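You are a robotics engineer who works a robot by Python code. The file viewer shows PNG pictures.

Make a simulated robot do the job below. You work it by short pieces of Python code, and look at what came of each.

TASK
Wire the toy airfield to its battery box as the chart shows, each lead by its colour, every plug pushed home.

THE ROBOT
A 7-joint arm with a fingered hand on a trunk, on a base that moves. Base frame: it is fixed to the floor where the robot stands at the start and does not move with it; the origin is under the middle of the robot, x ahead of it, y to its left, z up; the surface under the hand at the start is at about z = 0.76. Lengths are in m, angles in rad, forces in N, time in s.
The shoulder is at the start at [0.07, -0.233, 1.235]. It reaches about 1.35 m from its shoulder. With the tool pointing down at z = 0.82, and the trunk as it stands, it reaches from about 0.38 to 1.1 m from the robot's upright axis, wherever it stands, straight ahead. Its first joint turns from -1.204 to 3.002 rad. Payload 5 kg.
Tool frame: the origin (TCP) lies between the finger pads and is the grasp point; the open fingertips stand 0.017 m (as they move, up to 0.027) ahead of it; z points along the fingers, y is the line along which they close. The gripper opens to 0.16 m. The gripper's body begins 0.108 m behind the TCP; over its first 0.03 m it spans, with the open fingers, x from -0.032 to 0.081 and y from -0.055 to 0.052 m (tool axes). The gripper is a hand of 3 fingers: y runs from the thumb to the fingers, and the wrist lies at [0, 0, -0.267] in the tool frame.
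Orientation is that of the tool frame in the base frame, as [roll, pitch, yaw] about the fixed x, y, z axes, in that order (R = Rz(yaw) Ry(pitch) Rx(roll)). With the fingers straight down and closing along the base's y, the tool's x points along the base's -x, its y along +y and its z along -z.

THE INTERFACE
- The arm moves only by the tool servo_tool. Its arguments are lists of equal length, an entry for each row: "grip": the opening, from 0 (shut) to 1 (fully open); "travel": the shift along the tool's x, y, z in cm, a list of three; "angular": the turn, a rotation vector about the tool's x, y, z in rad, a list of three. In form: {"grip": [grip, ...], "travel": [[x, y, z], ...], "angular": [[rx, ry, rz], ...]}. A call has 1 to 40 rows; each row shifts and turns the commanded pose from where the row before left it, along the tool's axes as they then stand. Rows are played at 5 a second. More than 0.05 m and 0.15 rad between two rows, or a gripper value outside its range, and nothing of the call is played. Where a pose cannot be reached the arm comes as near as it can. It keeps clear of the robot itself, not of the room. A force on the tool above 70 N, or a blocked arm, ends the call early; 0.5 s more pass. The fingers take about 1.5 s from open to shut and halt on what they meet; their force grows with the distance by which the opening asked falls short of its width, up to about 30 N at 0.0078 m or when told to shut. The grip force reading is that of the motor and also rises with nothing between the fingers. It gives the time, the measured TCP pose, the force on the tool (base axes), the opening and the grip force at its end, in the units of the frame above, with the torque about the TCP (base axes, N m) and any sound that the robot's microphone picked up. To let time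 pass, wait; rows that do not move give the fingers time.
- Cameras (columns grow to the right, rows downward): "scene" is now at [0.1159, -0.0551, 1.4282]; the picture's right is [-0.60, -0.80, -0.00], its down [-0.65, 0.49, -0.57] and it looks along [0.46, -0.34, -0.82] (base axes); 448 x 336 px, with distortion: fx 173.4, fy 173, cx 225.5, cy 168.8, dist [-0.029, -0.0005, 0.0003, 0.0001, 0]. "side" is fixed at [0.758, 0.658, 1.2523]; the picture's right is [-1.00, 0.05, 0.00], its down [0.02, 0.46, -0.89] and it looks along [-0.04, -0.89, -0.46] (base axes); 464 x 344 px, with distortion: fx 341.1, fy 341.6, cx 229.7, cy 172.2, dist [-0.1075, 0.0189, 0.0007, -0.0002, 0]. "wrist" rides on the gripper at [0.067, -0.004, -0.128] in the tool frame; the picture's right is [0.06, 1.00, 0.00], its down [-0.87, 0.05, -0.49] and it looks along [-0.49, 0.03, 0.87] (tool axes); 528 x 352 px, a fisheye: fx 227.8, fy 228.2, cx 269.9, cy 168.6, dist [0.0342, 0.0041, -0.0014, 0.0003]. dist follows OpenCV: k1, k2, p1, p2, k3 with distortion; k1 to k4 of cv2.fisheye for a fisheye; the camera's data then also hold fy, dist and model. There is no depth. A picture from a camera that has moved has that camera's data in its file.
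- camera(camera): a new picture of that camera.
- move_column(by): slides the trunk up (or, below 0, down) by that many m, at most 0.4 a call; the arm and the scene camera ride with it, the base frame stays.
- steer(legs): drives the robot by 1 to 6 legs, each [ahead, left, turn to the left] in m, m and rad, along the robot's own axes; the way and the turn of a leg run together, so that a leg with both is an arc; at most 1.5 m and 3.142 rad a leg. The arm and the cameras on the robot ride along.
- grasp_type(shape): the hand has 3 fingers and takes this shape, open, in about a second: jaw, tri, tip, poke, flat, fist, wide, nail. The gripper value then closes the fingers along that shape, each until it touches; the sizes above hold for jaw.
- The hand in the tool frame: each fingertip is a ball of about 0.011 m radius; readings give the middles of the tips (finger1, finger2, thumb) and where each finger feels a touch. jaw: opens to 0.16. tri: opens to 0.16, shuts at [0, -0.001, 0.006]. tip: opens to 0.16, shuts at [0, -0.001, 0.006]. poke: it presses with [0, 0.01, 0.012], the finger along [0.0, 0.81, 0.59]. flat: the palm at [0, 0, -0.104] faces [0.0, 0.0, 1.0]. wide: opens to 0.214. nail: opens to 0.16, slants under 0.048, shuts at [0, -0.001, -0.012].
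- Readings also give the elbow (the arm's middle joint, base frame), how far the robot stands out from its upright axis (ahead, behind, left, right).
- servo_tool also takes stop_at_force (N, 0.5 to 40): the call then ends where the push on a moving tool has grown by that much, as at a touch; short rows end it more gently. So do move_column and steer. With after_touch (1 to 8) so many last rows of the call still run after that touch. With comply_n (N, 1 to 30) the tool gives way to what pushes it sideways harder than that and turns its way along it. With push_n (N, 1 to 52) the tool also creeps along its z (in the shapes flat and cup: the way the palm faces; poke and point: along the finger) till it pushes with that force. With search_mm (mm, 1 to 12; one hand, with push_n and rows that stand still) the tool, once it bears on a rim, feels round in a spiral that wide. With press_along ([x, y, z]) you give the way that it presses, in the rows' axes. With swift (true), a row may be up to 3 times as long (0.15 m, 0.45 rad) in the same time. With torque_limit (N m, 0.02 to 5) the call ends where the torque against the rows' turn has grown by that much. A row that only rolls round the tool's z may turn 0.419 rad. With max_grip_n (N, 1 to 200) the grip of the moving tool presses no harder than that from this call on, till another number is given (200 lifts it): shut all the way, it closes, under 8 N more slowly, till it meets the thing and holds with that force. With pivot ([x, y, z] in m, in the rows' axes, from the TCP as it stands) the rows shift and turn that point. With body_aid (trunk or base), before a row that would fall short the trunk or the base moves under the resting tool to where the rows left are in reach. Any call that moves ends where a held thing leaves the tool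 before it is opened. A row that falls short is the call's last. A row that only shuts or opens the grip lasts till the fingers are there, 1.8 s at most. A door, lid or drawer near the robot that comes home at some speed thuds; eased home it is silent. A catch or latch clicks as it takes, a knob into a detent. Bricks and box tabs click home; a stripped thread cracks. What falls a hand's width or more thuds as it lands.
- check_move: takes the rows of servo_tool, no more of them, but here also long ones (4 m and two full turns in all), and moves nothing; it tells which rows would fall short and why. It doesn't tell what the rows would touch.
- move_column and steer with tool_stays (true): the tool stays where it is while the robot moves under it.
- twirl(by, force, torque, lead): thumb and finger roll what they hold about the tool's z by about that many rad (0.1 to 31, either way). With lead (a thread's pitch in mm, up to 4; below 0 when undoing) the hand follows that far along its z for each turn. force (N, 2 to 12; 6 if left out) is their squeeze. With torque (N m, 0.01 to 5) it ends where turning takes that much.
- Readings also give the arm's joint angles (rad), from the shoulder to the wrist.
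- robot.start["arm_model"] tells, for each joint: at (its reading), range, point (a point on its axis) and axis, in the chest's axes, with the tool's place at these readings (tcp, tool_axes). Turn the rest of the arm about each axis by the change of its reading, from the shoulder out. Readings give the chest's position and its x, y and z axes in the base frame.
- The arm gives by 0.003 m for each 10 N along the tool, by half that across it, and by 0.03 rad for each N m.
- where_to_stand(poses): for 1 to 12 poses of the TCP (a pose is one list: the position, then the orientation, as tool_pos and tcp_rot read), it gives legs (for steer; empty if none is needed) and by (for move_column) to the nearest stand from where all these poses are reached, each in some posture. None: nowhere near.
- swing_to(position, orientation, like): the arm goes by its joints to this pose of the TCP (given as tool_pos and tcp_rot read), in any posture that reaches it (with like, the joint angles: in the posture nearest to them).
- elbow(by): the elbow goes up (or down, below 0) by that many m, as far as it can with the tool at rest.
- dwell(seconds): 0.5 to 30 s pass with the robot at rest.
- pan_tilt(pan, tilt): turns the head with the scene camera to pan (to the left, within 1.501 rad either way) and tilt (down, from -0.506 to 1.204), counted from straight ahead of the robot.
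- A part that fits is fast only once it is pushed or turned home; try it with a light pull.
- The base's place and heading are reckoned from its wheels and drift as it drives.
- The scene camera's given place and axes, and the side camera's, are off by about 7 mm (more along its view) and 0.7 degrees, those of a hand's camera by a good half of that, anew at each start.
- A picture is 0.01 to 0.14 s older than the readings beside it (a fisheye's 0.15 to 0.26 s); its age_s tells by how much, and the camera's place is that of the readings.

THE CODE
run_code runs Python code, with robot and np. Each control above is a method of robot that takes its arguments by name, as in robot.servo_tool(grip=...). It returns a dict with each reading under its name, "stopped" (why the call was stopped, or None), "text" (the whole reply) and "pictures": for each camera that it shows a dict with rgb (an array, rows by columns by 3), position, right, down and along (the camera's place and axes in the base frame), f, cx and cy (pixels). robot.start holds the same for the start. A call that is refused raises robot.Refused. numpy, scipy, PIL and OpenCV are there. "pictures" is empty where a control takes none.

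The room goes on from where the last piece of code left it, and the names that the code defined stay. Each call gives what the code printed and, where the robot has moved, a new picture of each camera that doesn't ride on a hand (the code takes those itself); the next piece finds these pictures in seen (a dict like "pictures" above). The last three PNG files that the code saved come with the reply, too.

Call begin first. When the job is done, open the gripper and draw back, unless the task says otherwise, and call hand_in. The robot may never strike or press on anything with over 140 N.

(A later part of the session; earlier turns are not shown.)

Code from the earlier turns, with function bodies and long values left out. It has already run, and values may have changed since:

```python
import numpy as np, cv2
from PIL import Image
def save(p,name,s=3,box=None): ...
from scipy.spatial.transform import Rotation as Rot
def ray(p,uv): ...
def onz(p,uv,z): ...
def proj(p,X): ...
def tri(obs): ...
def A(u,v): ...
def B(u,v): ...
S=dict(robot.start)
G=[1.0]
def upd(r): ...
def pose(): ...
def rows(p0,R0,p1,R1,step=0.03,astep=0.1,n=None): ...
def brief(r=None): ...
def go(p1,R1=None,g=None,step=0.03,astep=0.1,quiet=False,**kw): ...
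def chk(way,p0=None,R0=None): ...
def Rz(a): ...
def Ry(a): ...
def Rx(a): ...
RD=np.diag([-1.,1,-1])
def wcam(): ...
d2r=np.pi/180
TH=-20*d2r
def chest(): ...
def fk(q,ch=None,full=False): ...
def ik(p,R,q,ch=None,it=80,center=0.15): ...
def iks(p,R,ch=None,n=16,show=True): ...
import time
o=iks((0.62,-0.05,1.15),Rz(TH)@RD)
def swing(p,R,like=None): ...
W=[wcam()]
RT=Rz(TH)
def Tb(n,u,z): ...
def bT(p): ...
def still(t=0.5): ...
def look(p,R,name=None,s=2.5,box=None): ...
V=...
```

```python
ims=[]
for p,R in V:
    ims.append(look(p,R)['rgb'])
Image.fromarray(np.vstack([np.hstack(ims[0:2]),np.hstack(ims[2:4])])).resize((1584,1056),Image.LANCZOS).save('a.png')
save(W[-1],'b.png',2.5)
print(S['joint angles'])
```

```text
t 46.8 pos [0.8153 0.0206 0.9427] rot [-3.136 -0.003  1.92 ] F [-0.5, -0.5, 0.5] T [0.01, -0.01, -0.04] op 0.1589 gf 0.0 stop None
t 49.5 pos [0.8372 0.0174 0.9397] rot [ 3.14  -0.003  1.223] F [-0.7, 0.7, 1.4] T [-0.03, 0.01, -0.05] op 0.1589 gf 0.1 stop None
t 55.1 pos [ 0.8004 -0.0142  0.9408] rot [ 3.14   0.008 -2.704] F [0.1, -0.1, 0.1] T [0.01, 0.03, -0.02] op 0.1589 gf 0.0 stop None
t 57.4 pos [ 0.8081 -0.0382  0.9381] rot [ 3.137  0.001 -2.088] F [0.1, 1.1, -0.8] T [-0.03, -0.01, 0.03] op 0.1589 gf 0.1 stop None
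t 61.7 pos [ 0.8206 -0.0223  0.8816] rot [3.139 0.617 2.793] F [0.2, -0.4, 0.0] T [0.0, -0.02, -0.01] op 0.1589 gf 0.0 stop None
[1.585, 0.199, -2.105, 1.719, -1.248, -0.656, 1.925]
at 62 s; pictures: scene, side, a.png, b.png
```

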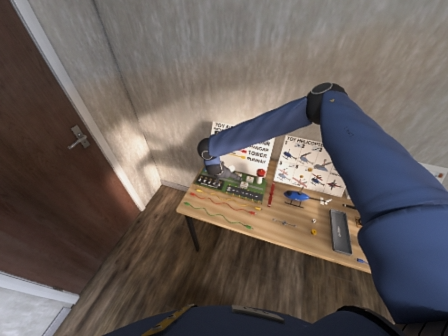

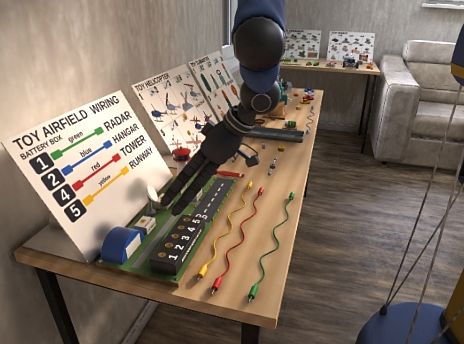

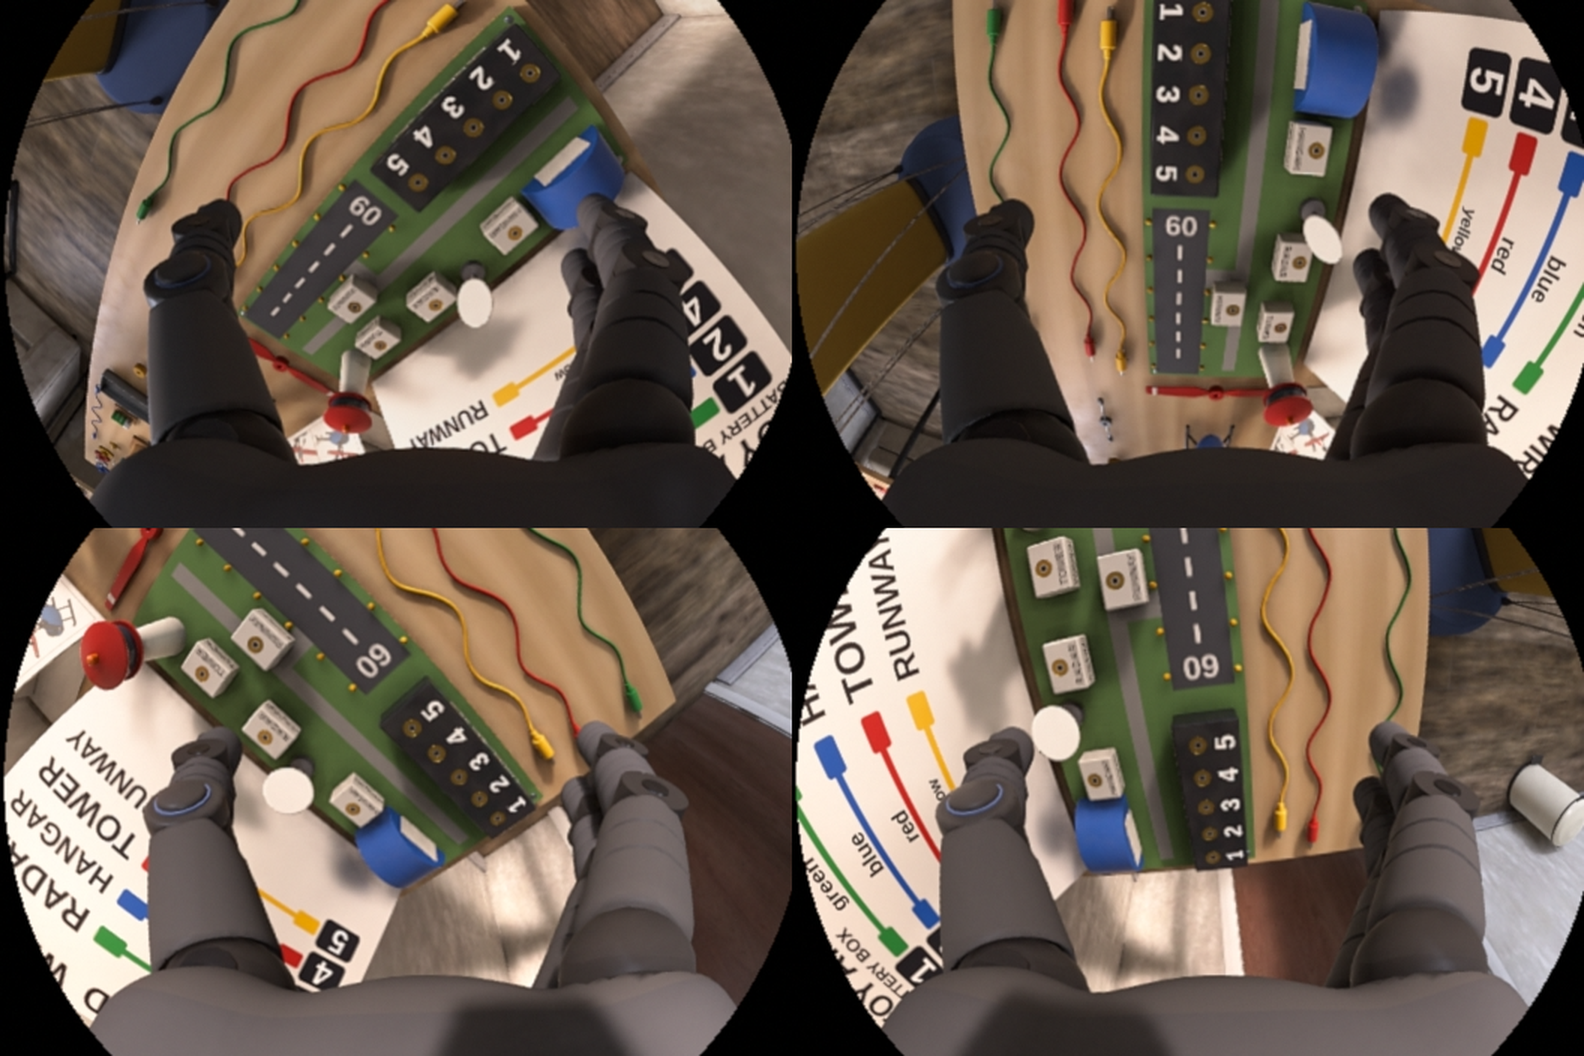

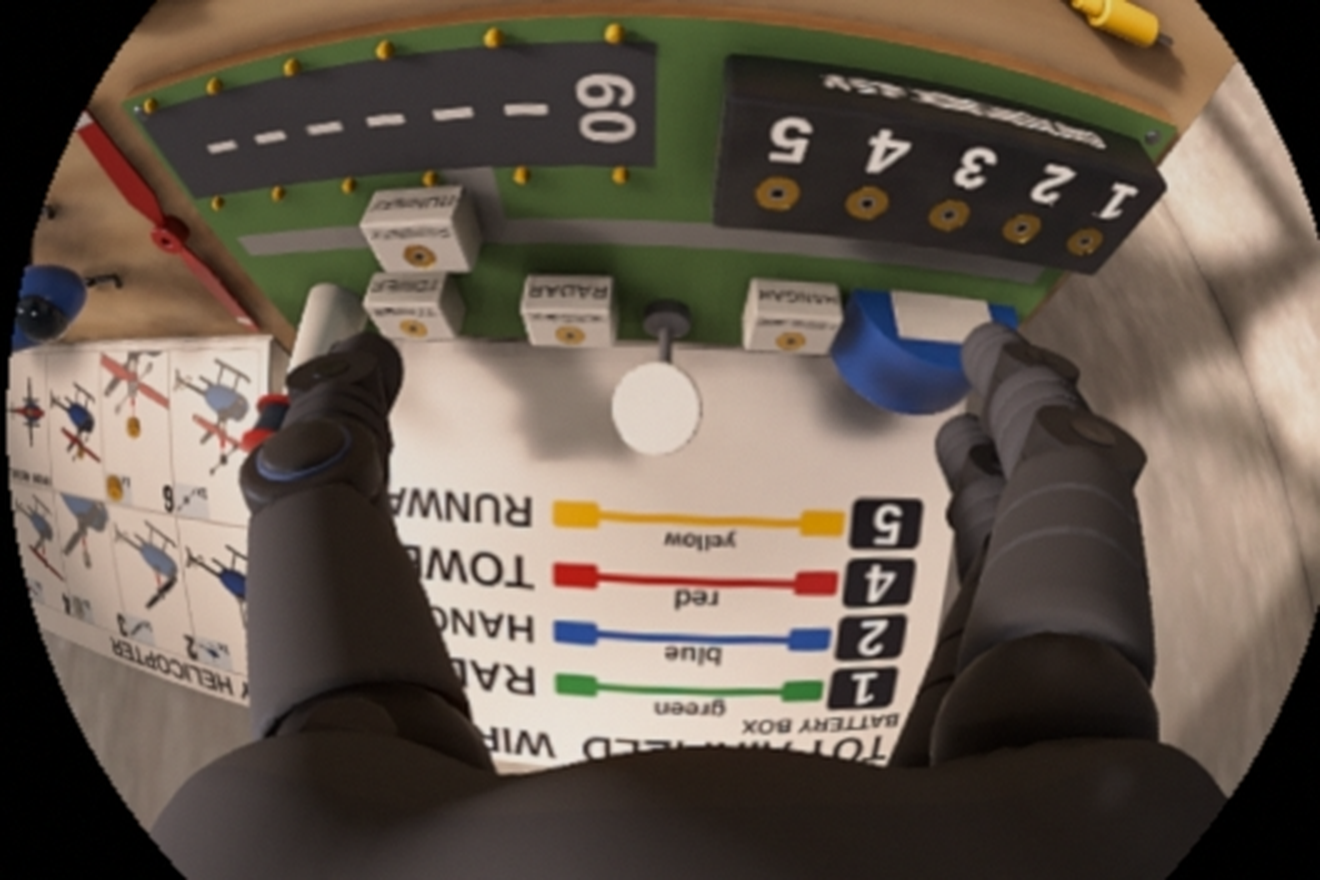

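```python
from scipy.optimize import least_squares
from scipy import ndimage as ndi
def a25(u,v): return (u/2.5-.3,v/2.5-.3)
def a15(u,v,i): return ((u-792*(i%2))/1.5-.17,(v-528*(i//2))/1.5-.17)
names=['s1','s2','s3','s4','s5','hangar','radar','tower','runway']
O={}
for n,uv in dict(s1=(816,335),s2=(742,331),s3=(665,328),s4=(587,325),s5=(513,324),hangar=(584,509),runway=(272,402)).items(): O[(1,n)]=a25(*uv)
for n,uv in dict(s1=(971,264),s2=(906,257),s3=(836,250),s4=(760,245),s5=(682,241),hangar=(725,446),radar=(507,446)).items(): O[(2,n)]=a25(*uv)
for n,uv in dict(s1=(1122,324),s2=(1081,318),s3=(1036,311),s4=(985,304),s5=(929,298),hangar=(922,466),radar=(735,467),tower=(582,455),runway=(626,362)).items(): O[(3,n)]=a25(*uv)
for n,uv in dict(s1=(1084,241),s2=(1021,228),s3=(949,215),s4=(867,203),s5=(777,193),hangar=(791,341),radar=(570,335),tower=(412,328),runway=(420,257)).items(): O[(8,n)]=a25(*uv)
X0={n:tri([(W[i],uv) for (i,m),uv in O.items() if m==n])[0] for n in names}
for n in names: print(n,bT(X0[n]))
def patch(p,X,half=0.014,res=0.0002,ex=None,ey=None):
    g=np.arange(-half,half+1e-9,res); a,b=np.meshgrid(g,g)
    ex=-RT[:,1] if ex is None else ex; ey=-RT[:,0] if ey is None else ey
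    Q=X+a[...,None]*ex+b[...,None]*ey
    uv=proj(p,Q.reshape(-1,3)).reshape(len(g),len(g),2).astype(np.float32)
    return cv2.remap(p['rgb'],uv[...,0],uv[...,1],cv2.INTER_CUBIC),Q
def ring(p,X,half=0.013):
    im,Q=patch(p,X,half); f=im.astype(float)
    y=(f[...,0]-f[...,2])/(f.sum(2)+60)
    g=np.arange(-45,46)*0.0002; rr=np.hypot(*np.meshgrid(g,g))
    T=ndi.gaussian_filter(((rr>0.003)&(rr<0.007)).astype(np.float32),3)
    m=cv2.matchTemplate(y.astype(np.float32),T,cv2.TM_CCOEFF_NORMED)
    i,j=np.unravel_index(m.argmax(),m.shape)
    return Q[i+45,j+45],m.max(),im,(j+45,i+45)
rowsim=[];O2={}
for i in range(1,9):
    r=[]
    for n in names:
        X,s,im,c=ring(W[i],X0[n],0.015); im=im.copy(); cv2.circle(im,(int(c[0]),int(c[1])),35,(0,255,0) if s>0.7 else (255,0,0),1); r.append(im)
        if s>0.7: O2[(i,n)]=proj(W[i],X)
    rowsim.append(np.hstack(r))
Image.fromarray(np.vstack(rowsim)).save('a.png')
```

```text
s1 [0.7754 0.4181 0.7996]
s2 [0.7764 0.3868 0.7991]
s3 [0.7769 0.3552 0.7993]
s4 [0.7775 0.3234 0.7993]
s5 [0.7784 0.2919 0.7988]
hangar [0.8788 0.3194 0.7906]
radar [0.8845 0.21   0.7909]
tower [0.8827 0.1265 0.7904]
runway [0.8269 0.1497 0.7908]
at 62 s; pictures: a.png
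```

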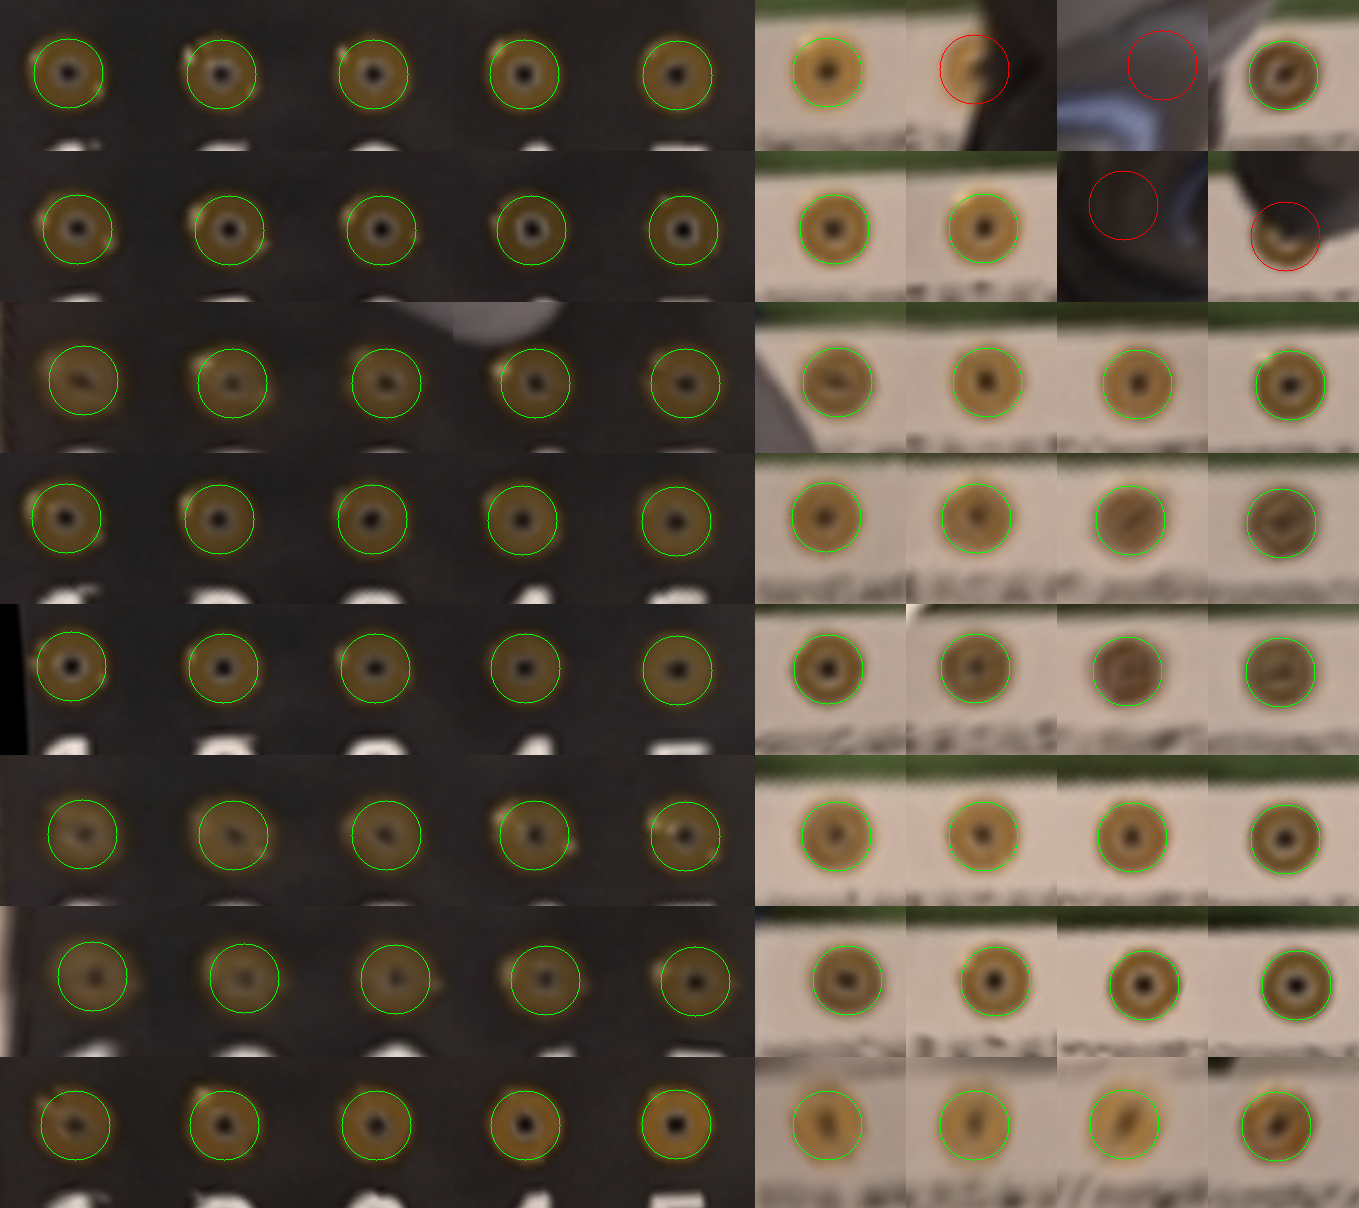

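```python
def corr(p,c):
    Rc=np.stack([p['right'],p['down'],p['along']],1)
    U,_,Vt=np.linalg.svd(Rc);Rc=U@Vt
    R2=Rc@Rot.from_rotvec(c[3:6]).as_matrix(); q=dict(p)
    q['position']=p['position']+Rc@c[:3]; q['right'],q['down'],q['along']=R2.T
    return q
def jit(p,j):
    q=dict(p);R=Rot.from_rotvec(j[3:]).as_matrix()
    q['position']=p['position']+j[:3]
    for k in ('right','down','along'): q[k]=R@p[k]
    return q
def res(x):
    c=x[:6];X=x[6:33].reshape(9,3);J=x[33:].reshape(8,6);r=[]
    cams={i:jit(corr(W[i],c),J[i-1]) for i in range(1,9)}
    for (i,n),uv in O2.items(): r+=list((proj(cams[i],X[names.index(n)])-uv)/0.2)
    r+=list(c[:3]/0.004)+list(c[3:]/0.008)+list((J[:,:3]/0.0005).ravel())+list((J[:,3:]/0.002).ravel())
    return np.array(r)
x=np.r_[np.zeros(6),np.array([X0[n] for n in names]).ravel(),np.zeros(48)]
sol=least_squares(res,x,x_scale=1e-3);x=sol.x
CC=x[:6];SK={n:x[6+3*i:9+3*i] for i,n in enumerate(names)}
print(CC,np.sqrt(np.diag(np.linalg.inv(sol.jac.T@sol.jac)))[:9]);print(x[33:].reshape(8,6)*1000);print('rms px',0.2*np.sqrt(np.mean(sol.fun[:2*len(O2)]**2)))
for n in names: print(n,bT(SK[n]))
for w in W[1:4]:
    tp,tR=w['tool'];print(tR.T@(w['position']-tp),tR.T@w['right'],tR.T@w['along'])
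WC=[corr(w,CC) for w in W]
print('board corner screw',bT(tri([(WC[1],a25(867,236)),(WC[2],a25(1004,178)),(WC[8],a25(1152,136))])[0]),bT(tri([(WC[3],a25(394,184)),(WC[2],a25(193,179)),(WC[8],a25(137,108))])[0]))
print('yellow pin tip',bT(tri([(WC[1],a25(846,149)),(WC[2],a25(985,95)),(WC[8],a25(1172,43))])[0]))
print('tower top',bT(tri([(WC[1],a25(123,573)),(WC[2],a25(193,529)),(WC[3],a25(431,561))])[0]))
print('dish',bT(tri([(WC[1],a25(445,557)),(WC[2],a25(585,496)),(WC[3],a25(829,514)),(WC[8],a25(657,408))])[0]))
im,Q=patch(WC[1],Tb(0.695,0.40,0.7665),0.04,0.0001)
im2,Q=patch(WC[1],Tb(0.66,0.425,0.7665),0.04,0.0001)
Image.fromarray(np.hstack([im,im2])).save('a.png')
```

```text
[-0.001   0.0033 -0.0032  0.0004 -0.001   0.0021] [0.0005 0.0008 0.0011 0.002  0.0022 0.0029 0.0006 0.0007 0.0013]
[[-0.1981 -0.2089 -0.4353  0.5119  1.0632 -0.4466]
 [ 0.4558  0.2214 -0.313   1.3134 -1.1565 -0.6972]
 [ 0.5313  0.3847 -0.5048  0.915  -1.2597  0.4548]
 [-0.2147 -0.0251 -0.4394  0.5614  1.58    0.6292]
 [ 0.1106  0.1946  0.4398  0.0446 -0.5659 -0.7173]
 [-0.2228 -0.2395  0.6948 -0.4775 -0.3041 -1.0256]
 [-0.1338  0.1536  0.4863  1.0503  0.0737  1.5616]
 [-0.3282 -0.4808  0.0717 -1.803   0.6449 -1.2433]]
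rms px 0.05698739271498207
s1 [0.7774 0.4185 0.8018]
s2 [0.778  0.3866 0.8018]
s3 [0.7784 0.3546 0.8019]
s4 [0.7788 0.3227 0.802 ]
s5 [0.7794 0.2908 0.8022]
hangar [0.8807 0.3182 0.7937]
radar [0.8862 0.2087 0.7937]
tower [0.8833 0.1252 0.7941]
runway [0.8272 0.1483 0.7943]
[ 0.0656 -0.004  -0.1288] [0.0619 0.998  0.0024] [-0.4904  0.0283  0.871 ]
[ 0.0673 -0.0055 -0.1265] [ 0.0646  0.9979 -0.0027] [-0.4914  0.0341  0.8702]
[ 0.0668 -0.0036 -0.1275] [ 0.0643  0.9979 -0.0002] [-0.4901  0.0316  0.871 ]
board corner screw [0.7374 0.4436 0.7733] [0.7427 0.022  0.7705]
yellow pin tip [0.6997 0.4297 0.7676]
tower top [0.891  0.0659 0.8775]
dish [0.8878 0.254  0.8307]
at 62 s; pictures: a.png
```

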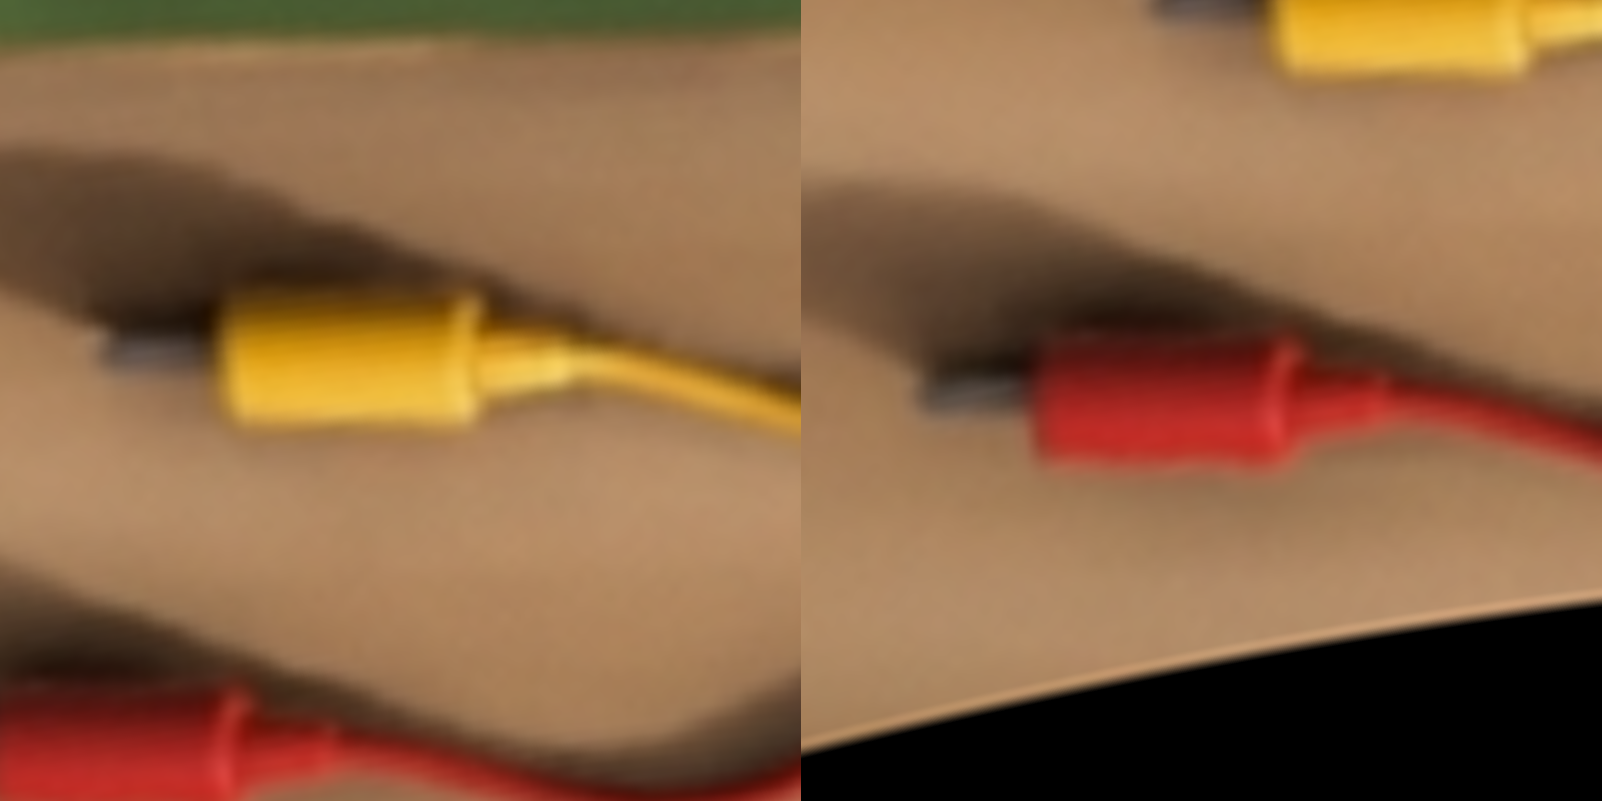

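```python
go(Tb(0.70,0.28,0.98),RT@RD,quiet=True)
upd(robot.grasp_type(shape='tip'));G[0]=0.06
Rs=Rz(-90*d2r)@RD
chk([((0.74,0.33,1.03),Rs)])
go((0.74,0.33,1.03),Rs,g=0.06);still()
def cam(n):
    p=robot.camera(camera=n)['pictures'][n];p['tool']=pose();return p
s=cam('side');w=wcam();tp,tR=pose();print(S['fingertips'],S['joint angles'])
def gridim(p,X,ex,ey,half,res,stepg=0.01):
    im,Q=patch(p,X,half,res,ex,ey);im=im.copy();n=im.shape[0];c=n//2
    for k in range(-int(half/stepg),int(half/stepg)+1):
        x=int(round(c+k*stepg/res));col=(255,255,0) if k==0 else (0,255,255)
        ov=im.copy();cv2.line(ov,(x,0),(x,n),col,1);cv2.line(ov,(0,x),(n,x),col,1);im=cv2.addWeighted(ov,0.35,im,0.65,0)
    return im
s2=dict(s);s2['rgb']=(255*(s['rgb']/255.)**0.6).astype(np.uint8)
w2=corr(w,CC);w2['rgb']=(255*(w['rgb']/255.)**0.6).astype(np.uint8)
Image.fromarray(gridim(s2,tp+tR@np.array([0,0,-0.05]),tR[:,1],tR[:,2],0.11,0.0002)).save('a.png')
Image.fromarray(gridim(w2,tp+tR@np.array([0,0,-0.05]),tR[:,1],tR[:,2],0.11,0.0002)).save('b.png')
```

```text
5 every row is in reach
fingertips at the last pose, as now bent (base frame): [[0.83, 0.344, 1.022], [0.83, 0.314, 1.022], [0.648, 0.329, 1.023]]
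t 68.8 pos [0.7408 0.3287 1.0288] rot [3.141 0.    1.565] F [-0.2, -0.1, 0.5] T [0.01, -0.01, -0.02] op 0.0089 gf 0.0 stop None
[[0.0146, 0.0154, 0.0073], [-0.0148, 0.0148, 0.0066], [-0.0003, -0.0166, 0.0043]] [1.672, -0.229, -1.826, 1.201, -1.346, 0.187, 3.014]
at 69 s; pictures: scene, side, a.png, b.png
```

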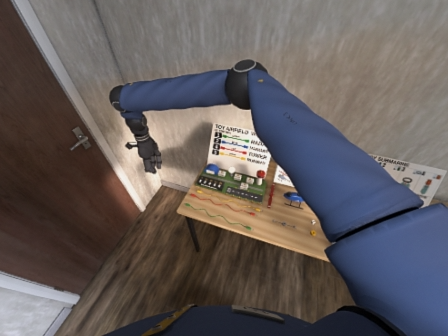

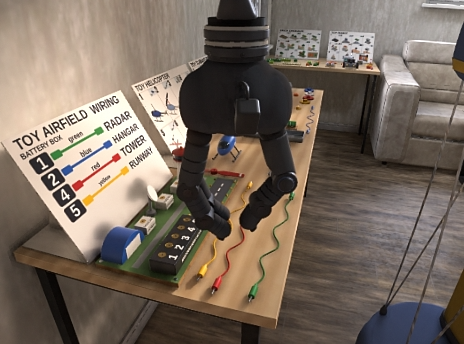

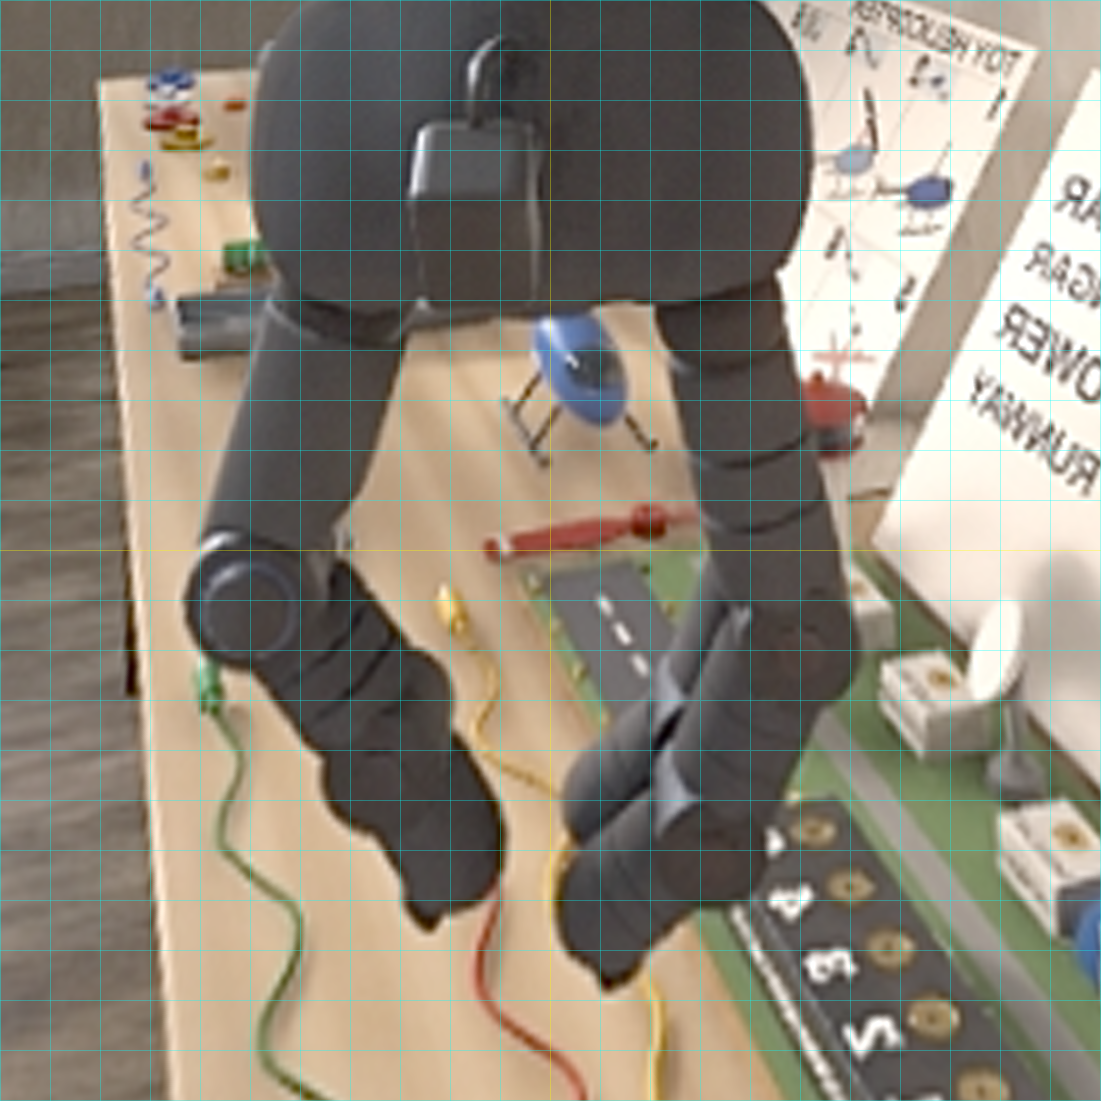

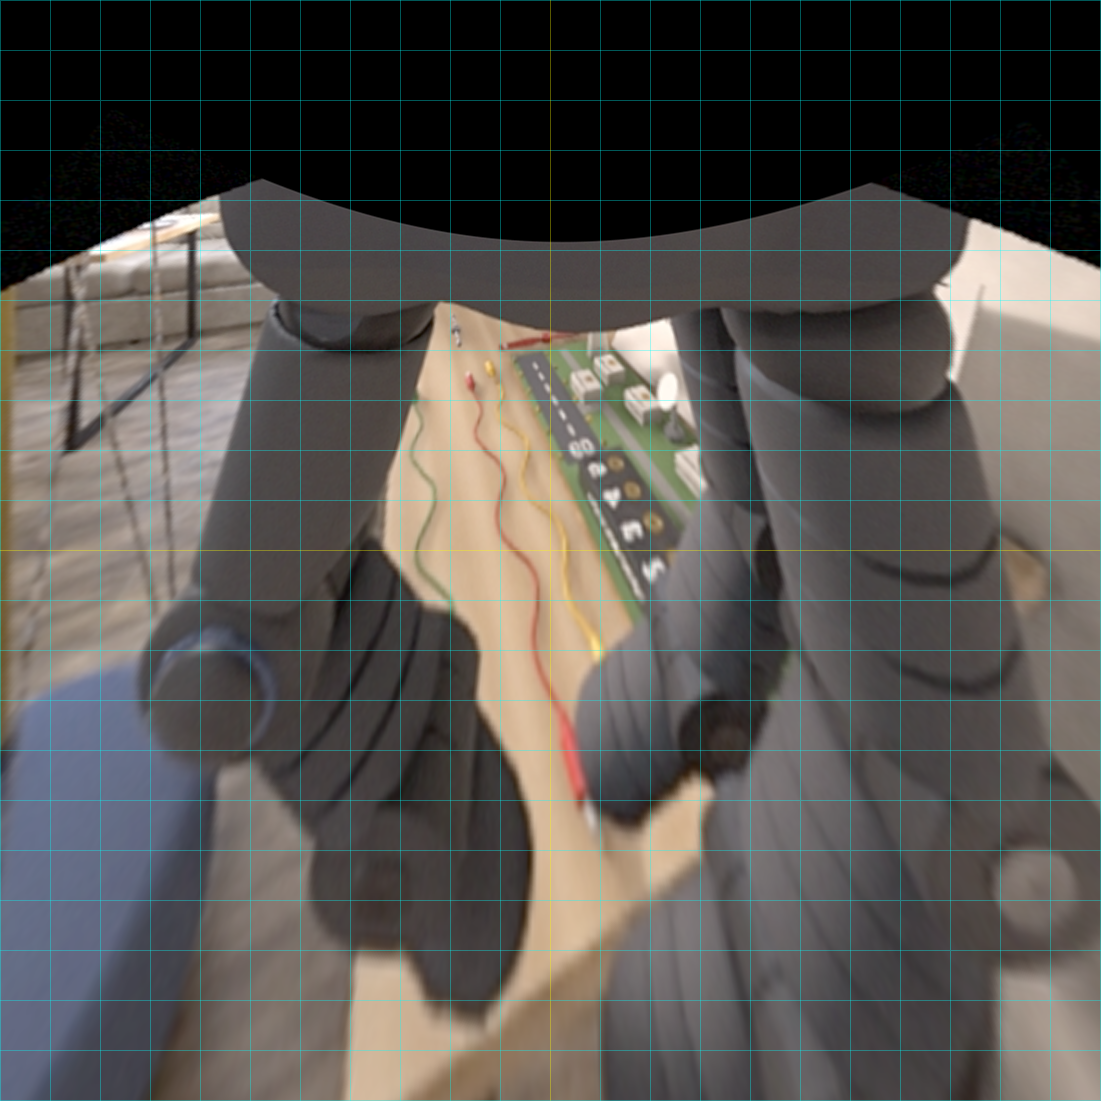

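```python
go((0.70,0.1,1.0),RT@RD,quiet=True)
def tframe(al,sg,ph=25.4*d2r):
    e=np.array([sg*np.cos(ph),np.sin(ph),0]);z=np.array([0,0,1.])
    a=np.cos(al)*e+np.sin(al)*z;w=np.sin(al)*e-np.cos(al)*z
    return np.stack([a,w,np.cross(a,w)],1)
def Rfrom(aw,ww,al,sg):
    aw=np.array(aw,float);ww=np.array(ww,float)
    return np.stack([aw,ww,np.cross(aw,ww)],1)@tframe(al,sg).T
Z=np.array([0,0,1.])
def hd(deg): return RT@np.array([np.cos(deg*d2r),np.sin(deg*d2r),0])   # 0=+n, 90=+u
cp,cR=chest();print(cp)
t=time.time()
for dz in (0,-0.15):
  ch=(cp+[0,0,dz],cR)
  for nm,p,R in [('pickL+',Tb(.59,.42,.775),Rfrom(hd(90),Z,55*d2r,1)),('pickL-',Tb(.59,.42,.775),Rfrom(hd(90),Z,55*d2r,-1)),
               ('pickR+',Tb(.58,.1,.775),Rfrom(hd(-90),Z,55*d2r,1)),('pickR-',Tb(.58,.1,.775),Rfrom(hd(-90),Z,55*d2r,-1)),
               ('pickN+',Tb(.64,.1,.775),Rfrom(hd(0),Z,55*d2r,1)),('pickN-',Tb(.64,.1,.775),Rfrom(hd(0),Z,55*d2r,-1)),
               ('ins s1+',SK['s1']+.03*Z,Rfrom(-Z,hd(180),55*d2r,1)),('ins s1-',SK['s1']+.03*Z,Rfrom(-Z,hd(180),55*d2r,-1)),
               ('ins rad+',SK['radar']+.03*Z,Rfrom(-Z,hd(180),55*d2r,1)),('ins rad-',SK['radar']+.03*Z,Rfrom(-Z,hd(180),55*d2r,-1))]:
    print(dz,nm);iks(p,R,ch,n=8)
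print(time.time()-t)
```

```text
[ 0.0076 -0.0022  1.4327]
0 pickL+
[ 0.56  0.45 -1.11  1.66 -0.54 -0.31  1.84] 0.85 [ 0.36 -0.44  1.  ]
[ 0.36  0.32 -0.76  1.64 -0.76 -0.42  1.65] 0.71 [ 0.29 -0.38  0.94]
0 pickL-
[ 0.53  0.44 -1.06  1.66 -0.57 -0.33 -0.44] 0.84 [ 0.35 -0.44  0.99]
0 pickR+
0 pickR-
0 pickN+
[-0.21  0.02 -0.56  1.97  1.05 -0.65  0.86] 0.42 [-0.02 -0.22  0.88]
[ 1.25  0.38 -2.5   1.99  0.76 -1.74  3.  ] 0.0 [ 0.57 -0.42  1.24]
0 pickN-
[-0.21  0.02 -0.56  1.97  1.05 -0.65 -1.4 ] 0.41 [-0.01 -0.22  0.88]
[ 0.89  0.59 -1.79  1.99 -0.7  -1.73  1.56] 0.27 [ 0.45 -0.51  1.12]
0 ins s1+
[ 0.65  0.06 -1.08  1.42  0.45 -1.57 -1.1 ] 0.44 [ 0.43 -0.23  1.  ]
[ 1.38 -0.01 -1.93  1.3  -1.25 -0.7   1.26] 0.22 [ 0.62 -0.19  1.31]
0 ins s1-
[ 0.66 -0.   -1.11  1.35  1.01 -1.54  2.41] 0.4 [ 0.43 -0.19  1.  ]
0 ins rad+
[ 0.61  0.34 -0.73  1.54 -0.85 -1.41 -0.15] 0.6 [ 0.4  -0.39  1.01]
[ 0.45  0.21 -0.7   1.57  0.59 -1.44 -1.59] 0.57 [ 0.34 -0.32  0.95]
[ 0.48  0.28 -0.68  1.59  0.01 -1.46 -1.02] 0.55 [ 0.35 -0.36  0.96]
0 ins rad-
[ 0.44  0.13 -0.66  1.54  0.9  -1.4   2.09] 0.53 [ 0.34 -0.28  0.94]
[ 1.27  0.43 -1.74  1.5  -1.11 -0.85 -1.37] 0.36 [ 0.57 -0.43  1.27]
-0.15 pickL+
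[ 0.62  0.45 -0.96  1.87 -0.79 -0.45  2.06] 0.64 [ 0.39 -0.45  0.87]
-0.15 pickL-
[ 0.64  0.47 -0.99  1.88 -0.77 -0.44 -0.18] 0.64 [ 0.4  -0.45  0.88]
-0.15 pickR+
[ 1.75 -0.27 -2.57  1.62 -1.43  0.6  -0.15] 0.0 [ 0.61 -0.06  1.35]
-0.15 pickR-
[ 1.75 -0.27 -2.57  1.62 -1.43  0.6  -2.4 ] 0.0 [ 0.61 -0.06  1.35]
-0.15 pickN+
[-0.18 -0.21 -0.48  2.22  1.23 -0.7   0.33] 0.2 [ 0.01 -0.1   0.74]
[ 0.49  0.61 -1.07  2.24 -0.86 -1.88 -2.89] 0.11 [ 0.31 -0.52  0.87]
-0.15 pickN-
[-0.18 -0.2  -0.49  2.22  1.23 -0.71 -1.92] 0.2 [ 0.01 -0.1   0.74]
[ 0.85  0.7  -1.58  2.25 -0.3  -1.84  0.97] 0.16 [ 0.41 -0.56  0.99]
-0.15 ins s1+
[ 1.73 -0.06 -2.11  1.49 -1.23 -0.38  1.49] 0.23 [ 0.63 -0.16  1.35]
[ 0.69  0.03 -0.85  1.6  -0.11 -1.8  -0.77] 0.21 [ 0.45 -0.22  0.87]
-0.15 ins s1-
[ 1.73 -0.06 -2.12  1.49 -1.23 -0.38 -0.77] 0.24 [ 0.63 -0.16  1.35]
[ 0.64 -0.07 -0.63  1.56 -0.77 -1.83 -2.58] 0.17 [ 0.43 -0.17  0.85]
[ 0.86  0.08 -1.21  1.55  0.88 -1.85  2.6 ] 0.16 [ 0.51 -0.24  0.93]
-0.15 ins rad+
[ 1.67  0.38 -2.05  1.68 -1.16 -0.56  1.21] 0.3 [ 0.61 -0.4   1.32]
[ 0.6   0.28 -0.75  1.74  0.58 -1.71 -1.55] 0.29 [ 0.41 -0.36  0.85]
-0.15 ins rad-
[ 1.67  0.37 -2.05  1.68 -1.16 -0.56 -1.04] 0.3 [ 0.61 -0.4   1.32]
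[ 0.52  0.06 -0.26  1.7  -0.97 -1.75 -2.75] 0.25 [ 0.38 -0.25  0.81]
6.99124002456665
at 73 s; pictures: scene, side
```

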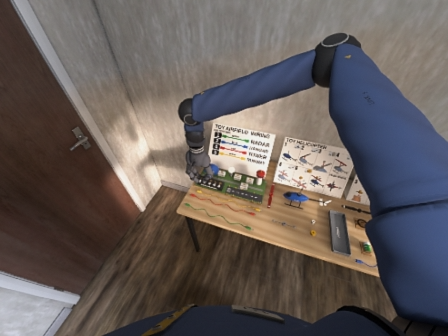

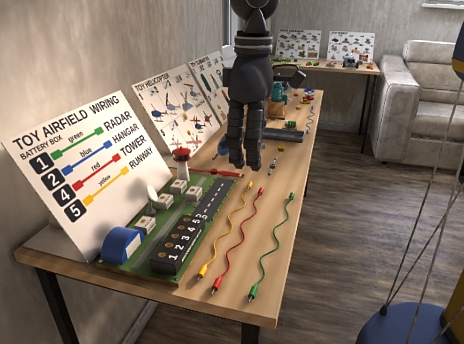

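```python
def wc():
    w=wcam();q=corr(w,CC);q['tips']=np.array(S['fingertips']);return q
BL,BR,PL,PR=0.024,0.0062,0.012,0.002
def circ(c,a,r,n=24):
    e1=np.cross(a,[0.3,0.2,0.93]);e1/=np.linalg.norm(e1);e2=np.cross(a,e1);t=np.linspace(0,2*np.pi,n,endpoint=False)
    return c+r*(np.cos(t)[:,None]*e1+np.sin(t)[:,None]*e2)
def parts(c,a):  # c: barrel middle, a: towards pin
    return [np.vstack([circ(c+a*BL/2,a,BR),circ(c-a*BL/2,a,BR)]),np.vstack([circ(c-a*BL/2,a,0.0032),circ(c-a*(BL/2+0.010),a,0.0022)]),np.vstack([circ(c+a*BL/2,a,PR),circ(c+a*(BL/2+PL),a,PR)])]
def colmap(rgb,col):
    f=rgb.astype(np.float32)+4;R,Gc,Bc=f[...,0],f[...,1],f[...,2];s=R+Gc+Bc
    if col=='green': v=((Gc-R)/s+0.06)/0.24
    if col=='red': v=((R-Gc)/s-0.17)/0.28
    if col=='blue': v=((Bc-R)/s+0.10)/0.36
    if col=='yellow': v=((Gc-Bc)/s-0.12)/0.14
    return np.clip(v,0,1)
def rend(p,polys,x0,y0,n,ss=6,blur=0.7):
    m=np.zeros((n*ss,n*ss),np.uint8)
    for P_ in polys:
        uv=(proj(p,P_)-[x0,y0]+0.5)*ss-0.5
        h=cv2.convexHull(uv.astype(np.float32)).reshape(-1,2)
        cv2.fillConvexPoly(m,np.round(h*16).astype(np.int32),255,cv2.LINE_AA,4)
    return ndi.gaussian_filter(cv2.resize(m.astype(np.float32)/255,(n,n),interpolation=cv2.INTER_AREA),blur)
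def overlay(p,c,a,half=45,s=8,extra=(),gam=0.8,draw=True):
    uv=proj(p,c);x0,y0=int(uv[0])-half,int(uv[1])-half
    im=np.array(Image.fromarray(p['rgb']).crop((x0,y0,x0+2*half,y0+2*half)).resize((2*half*s,)*2,Image.BICUBIC))
    im=(255*(im/255.)**gam).astype(np.uint8)
    if draw:
      for P_ in (parts(c,a) if a is not None else [])+list(extra):
        q=(proj(p,P_)-[x0,y0]+0.5)*s-0.5;h=cv2.convexHull(q.astype(np.float32))
        cv2.polylines(im,[np.round(h*16).astype(np.int32)],True,(0,255,255),1,cv2.LINE_AA,4)
    return im
def ball(p,c,r=0.011):
    d=c-p['position'];return circ(c,d/np.linalg.norm(d),r)
def crop(img,x0,y0,n):
    o=np.full((n,n),np.nan,np.float32);H,Wd=img.shape
    xa,xb,ya,yb=max(0,x0),min(Wd,x0+n),max(0,y0),min(H,y0+n)
    if xb>xa and yb>ya: o[ya-y0:yb-y0,xa-x0:xb-x0]=img[ya:yb,xa:xb]
    return o
def fitplug(views,col,c0,a0,zfix=None,flat=True,half=36,sig=(0.01,0.5)):
    c0=np.array(c0,float);a0=np.array(a0,float);e1=np.cross(Z,a0) if abs(a0[2])<0.9 else np.cross([1,0,0],a0);e1/=np.linalg.norm(e1);e2=np.cross(a0,e1)
    D=[]
    for p in views:
        uv=proj(p,c0);x0,y0=int(uv[0])-half,int(uv[1])-half
        D.append((p,x0,y0,crop(colmap(p['rgb'],col),x0,y0,2*half)))
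    def un(x):
        c=c0+x[:3]*1e-3
        if zfix is not None: c[2]=zfix
        a=a0+e1*x[3]*0.05+(0 if flat else e2*x[4]*0.05);return c,a/np.linalg.norm(a)
    x=np.zeros(5)
    for blur in (3,1.5,0):
        def f(x):
            c,a=un(x);r=[]
            for p,x0,y0,o in D:
                d=np.nan_to_num(rend(p,parts(c,a)[:2],x0,y0,2*half)-o)
                r.append((ndi.gaussian_filter(d,blur) if blur else d).ravel())
            return np.r_[np.concatenate(r),x[:3]*1e-3/sig[0]*0.3,x[3:]*0.05/sig[1]*0.3]
        for it in range(7):
            r=f(x);J=np.stack([(f(x+0.2*e)-f(x-0.2*e))/0.4 for e in np.eye(5)],1)
            dx=-np.linalg.solve(J.T@J+1e-3*np.eye(5),J.T@r);x=x+np.clip(dx,-3,3)
            if np.abs(dx).max()<0.03: break
    return un(x)
def head(a): b=bT(a);return np.degrees(np.arctan2(b[1],b[0]))
def show(ims,name='a.png'): Image.fromarray(np.hstack(ims)).save(name)
upd(robot.grasp_type(shape='tip'));G[0]=0.8
v=[]
for p,R in [(Tb(0.60,0.40,0.83),RT@RD),(Tb(0.60,0.41,0.84),RT@Rz(70*d2r)@RD)]:
    go(p,R);still();v.append(wc())
c,a=fitplug(v,'green',Tb(0.592,0.425,0.7675),hd(90));print(bT(c),head(a))
show([overlay(p,c,a) for p in v]);save(v[-1],'b.png',2)
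```

```text
t 75.7 pos [0.7028 0.172  0.831 ] rot [-3.133 -0.004  2.792] F [0.0, 0.5, -1.6] T [-0.04, 0.05, -0.01] op 0.1293 gf 0.1 stop None
t 79.3 pos [0.7023 0.1791 0.8378] rot [-3.137  0.003 -2.273] F [0.4, 0.8, 0.0] T [-0.02, 0.01, -0.01] op 0.1293 gf 0.0 stop None
[0.5867 0.4268 0.7664] 87.10292586304254
at 80 s; pictures: scene, side, a.png, b.png
```

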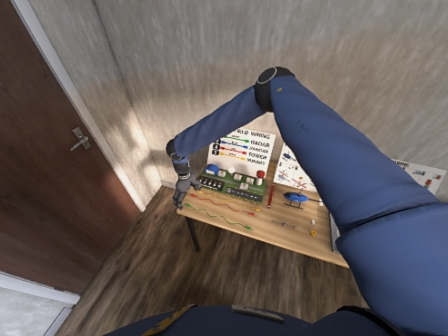

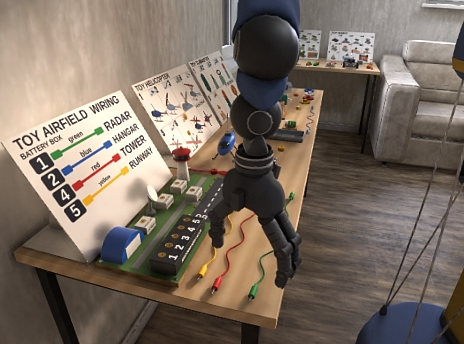

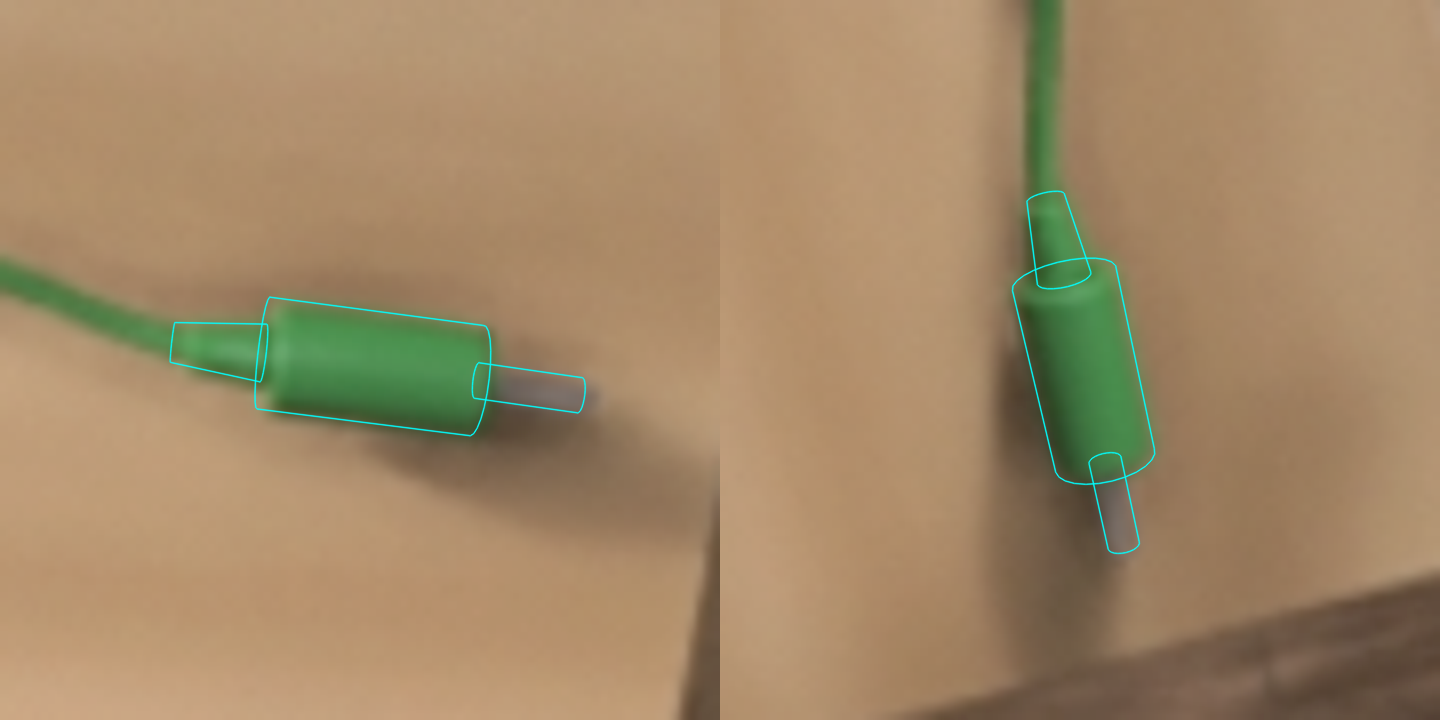

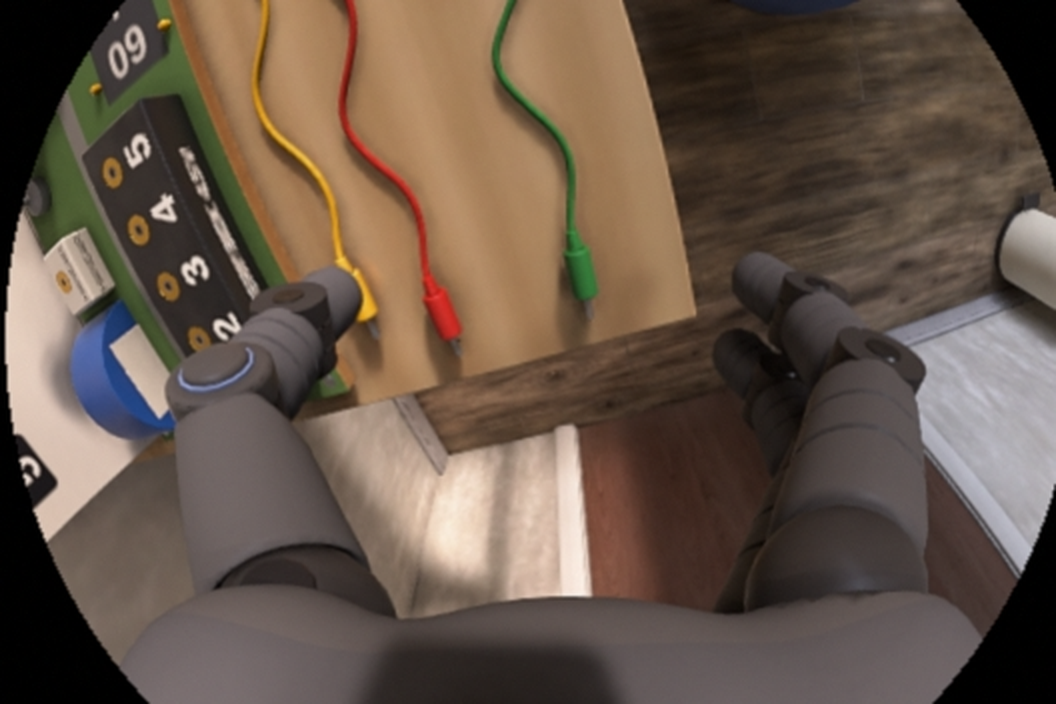

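```python
BL,BR,PL=0.0225,0.006,0.0135
c,a=fitplug(v,'green',c,a);print(bT(c),head(a))
TT=np.array([0,-0.0166,0.0047]);TF=np.array([-0.015,0.0143,0.0065]);M=(TT+TF)/2
Lt=(TF-TT)/np.linalg.norm(TF-TT)
def tframe(al,sg=1):
    z=np.array([0,0,1.]);z=z-Lt*(z@Lt);z/=np.linalg.norm(z);e=np.cross(Lt,z)
    a=np.cos(al)*e+np.sin(al)*z;w=np.sin(al)*e-np.cos(al)*z
    return np.stack([a,w,np.cross(a,w)],1)
print(tframe(55*d2r),Lt)
def pM(X,R): return np.array(X)-R@M
def curM(): p,R=pose();return p+R@M
def tipsW(): p,R=pose();return p+np.array(S['fingertips'])@R.T
Rp=Rfrom(a,Z,55*d2r,1);Xp=c-a*0.006;Xp[2]=0.7735
go(Tb(0.60,0.40,0.88),quiet=True)
chk([(pM(Xp+0.1*Z,Rp),Rp),(pM(Xp,Rp),Rp)])
```

```text
[0.5866 0.4269 0.7671] 87.19326722017959
[[ 0.5347  0.7238 -0.4361]
 [ 0.2119  0.3847  0.8984]
 [ 0.818  -0.5728  0.0523]] [-0.4361  0.8984  0.0523]
10 every row is in reach
fingertips at the last pose, as now bent (base frame): [[0.759, 0.198, 0.817], [0.765, 0.178, 0.796], [0.624, 0.21, 0.75]]
at 81 s; pictures: scene, side
```

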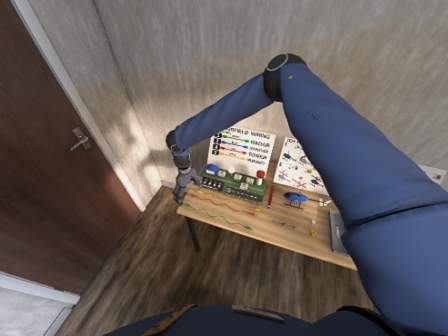

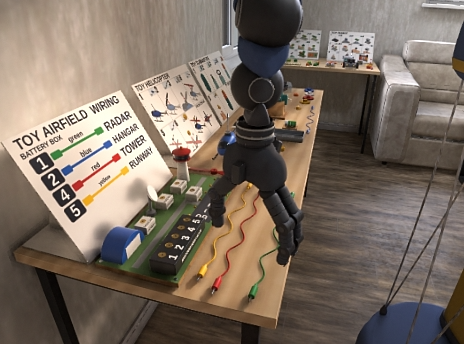

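```python
go(pM(Xp+0.1*Z,Rp),Rp,g=0.125)
go(pM(Xp+0.025*Z,Rp),Rp,step=0.015);still()
print(S['joint angles'],S['elbow'],S['fingertips']);print(bT(tipsW()),bT(curM()))
w=wc()
c2,a2=fitplug([w],'green',c,a,zfix=0.7665);print(bT(c2),head(a2))
show([overlay(w,c,a,half=70,s=6,extra=[ball(w,t) for t in tipsW()])]);save(cam('side'),'b.png',5,(150,170,400,344))
```

```text
t 86.1 pos [0.6917 0.1957 0.8831] rot [ 2.552 -0.809  1.856] F [-0.7, -0.9, 0.4] T [0.0, 0.0, 0.02] op 0.0205 gf 0.1 stop None
t 87.8 pos [0.6923 0.1962 0.8056] rot [ 2.553 -0.807  1.86 ] F [-0.2, 0.6, 0.5] T [-0.01, -0.01, -0.01] op 0.0205 gf 0.1 stop None
[0.941, 0.511, -1.676, 1.773, -0.161, -0.396, 2.155] [0.4763, -0.4767, 1.1333] [[0.0155, 0.0213, 0.0055], [-0.0147, 0.0209, 0.006], [0.0008, -0.0218, 0.0054]]
[[0.5967 0.4379 0.822 ]
 [0.6088 0.4214 0.7998]
 [0.5636 0.4221 0.7949]] [0.5858 0.4213 0.7967]
[0.5879 0.4255 0.7665] 85.80926689439868
at 88 s; pictures: scene, side, a.png, b.png
```

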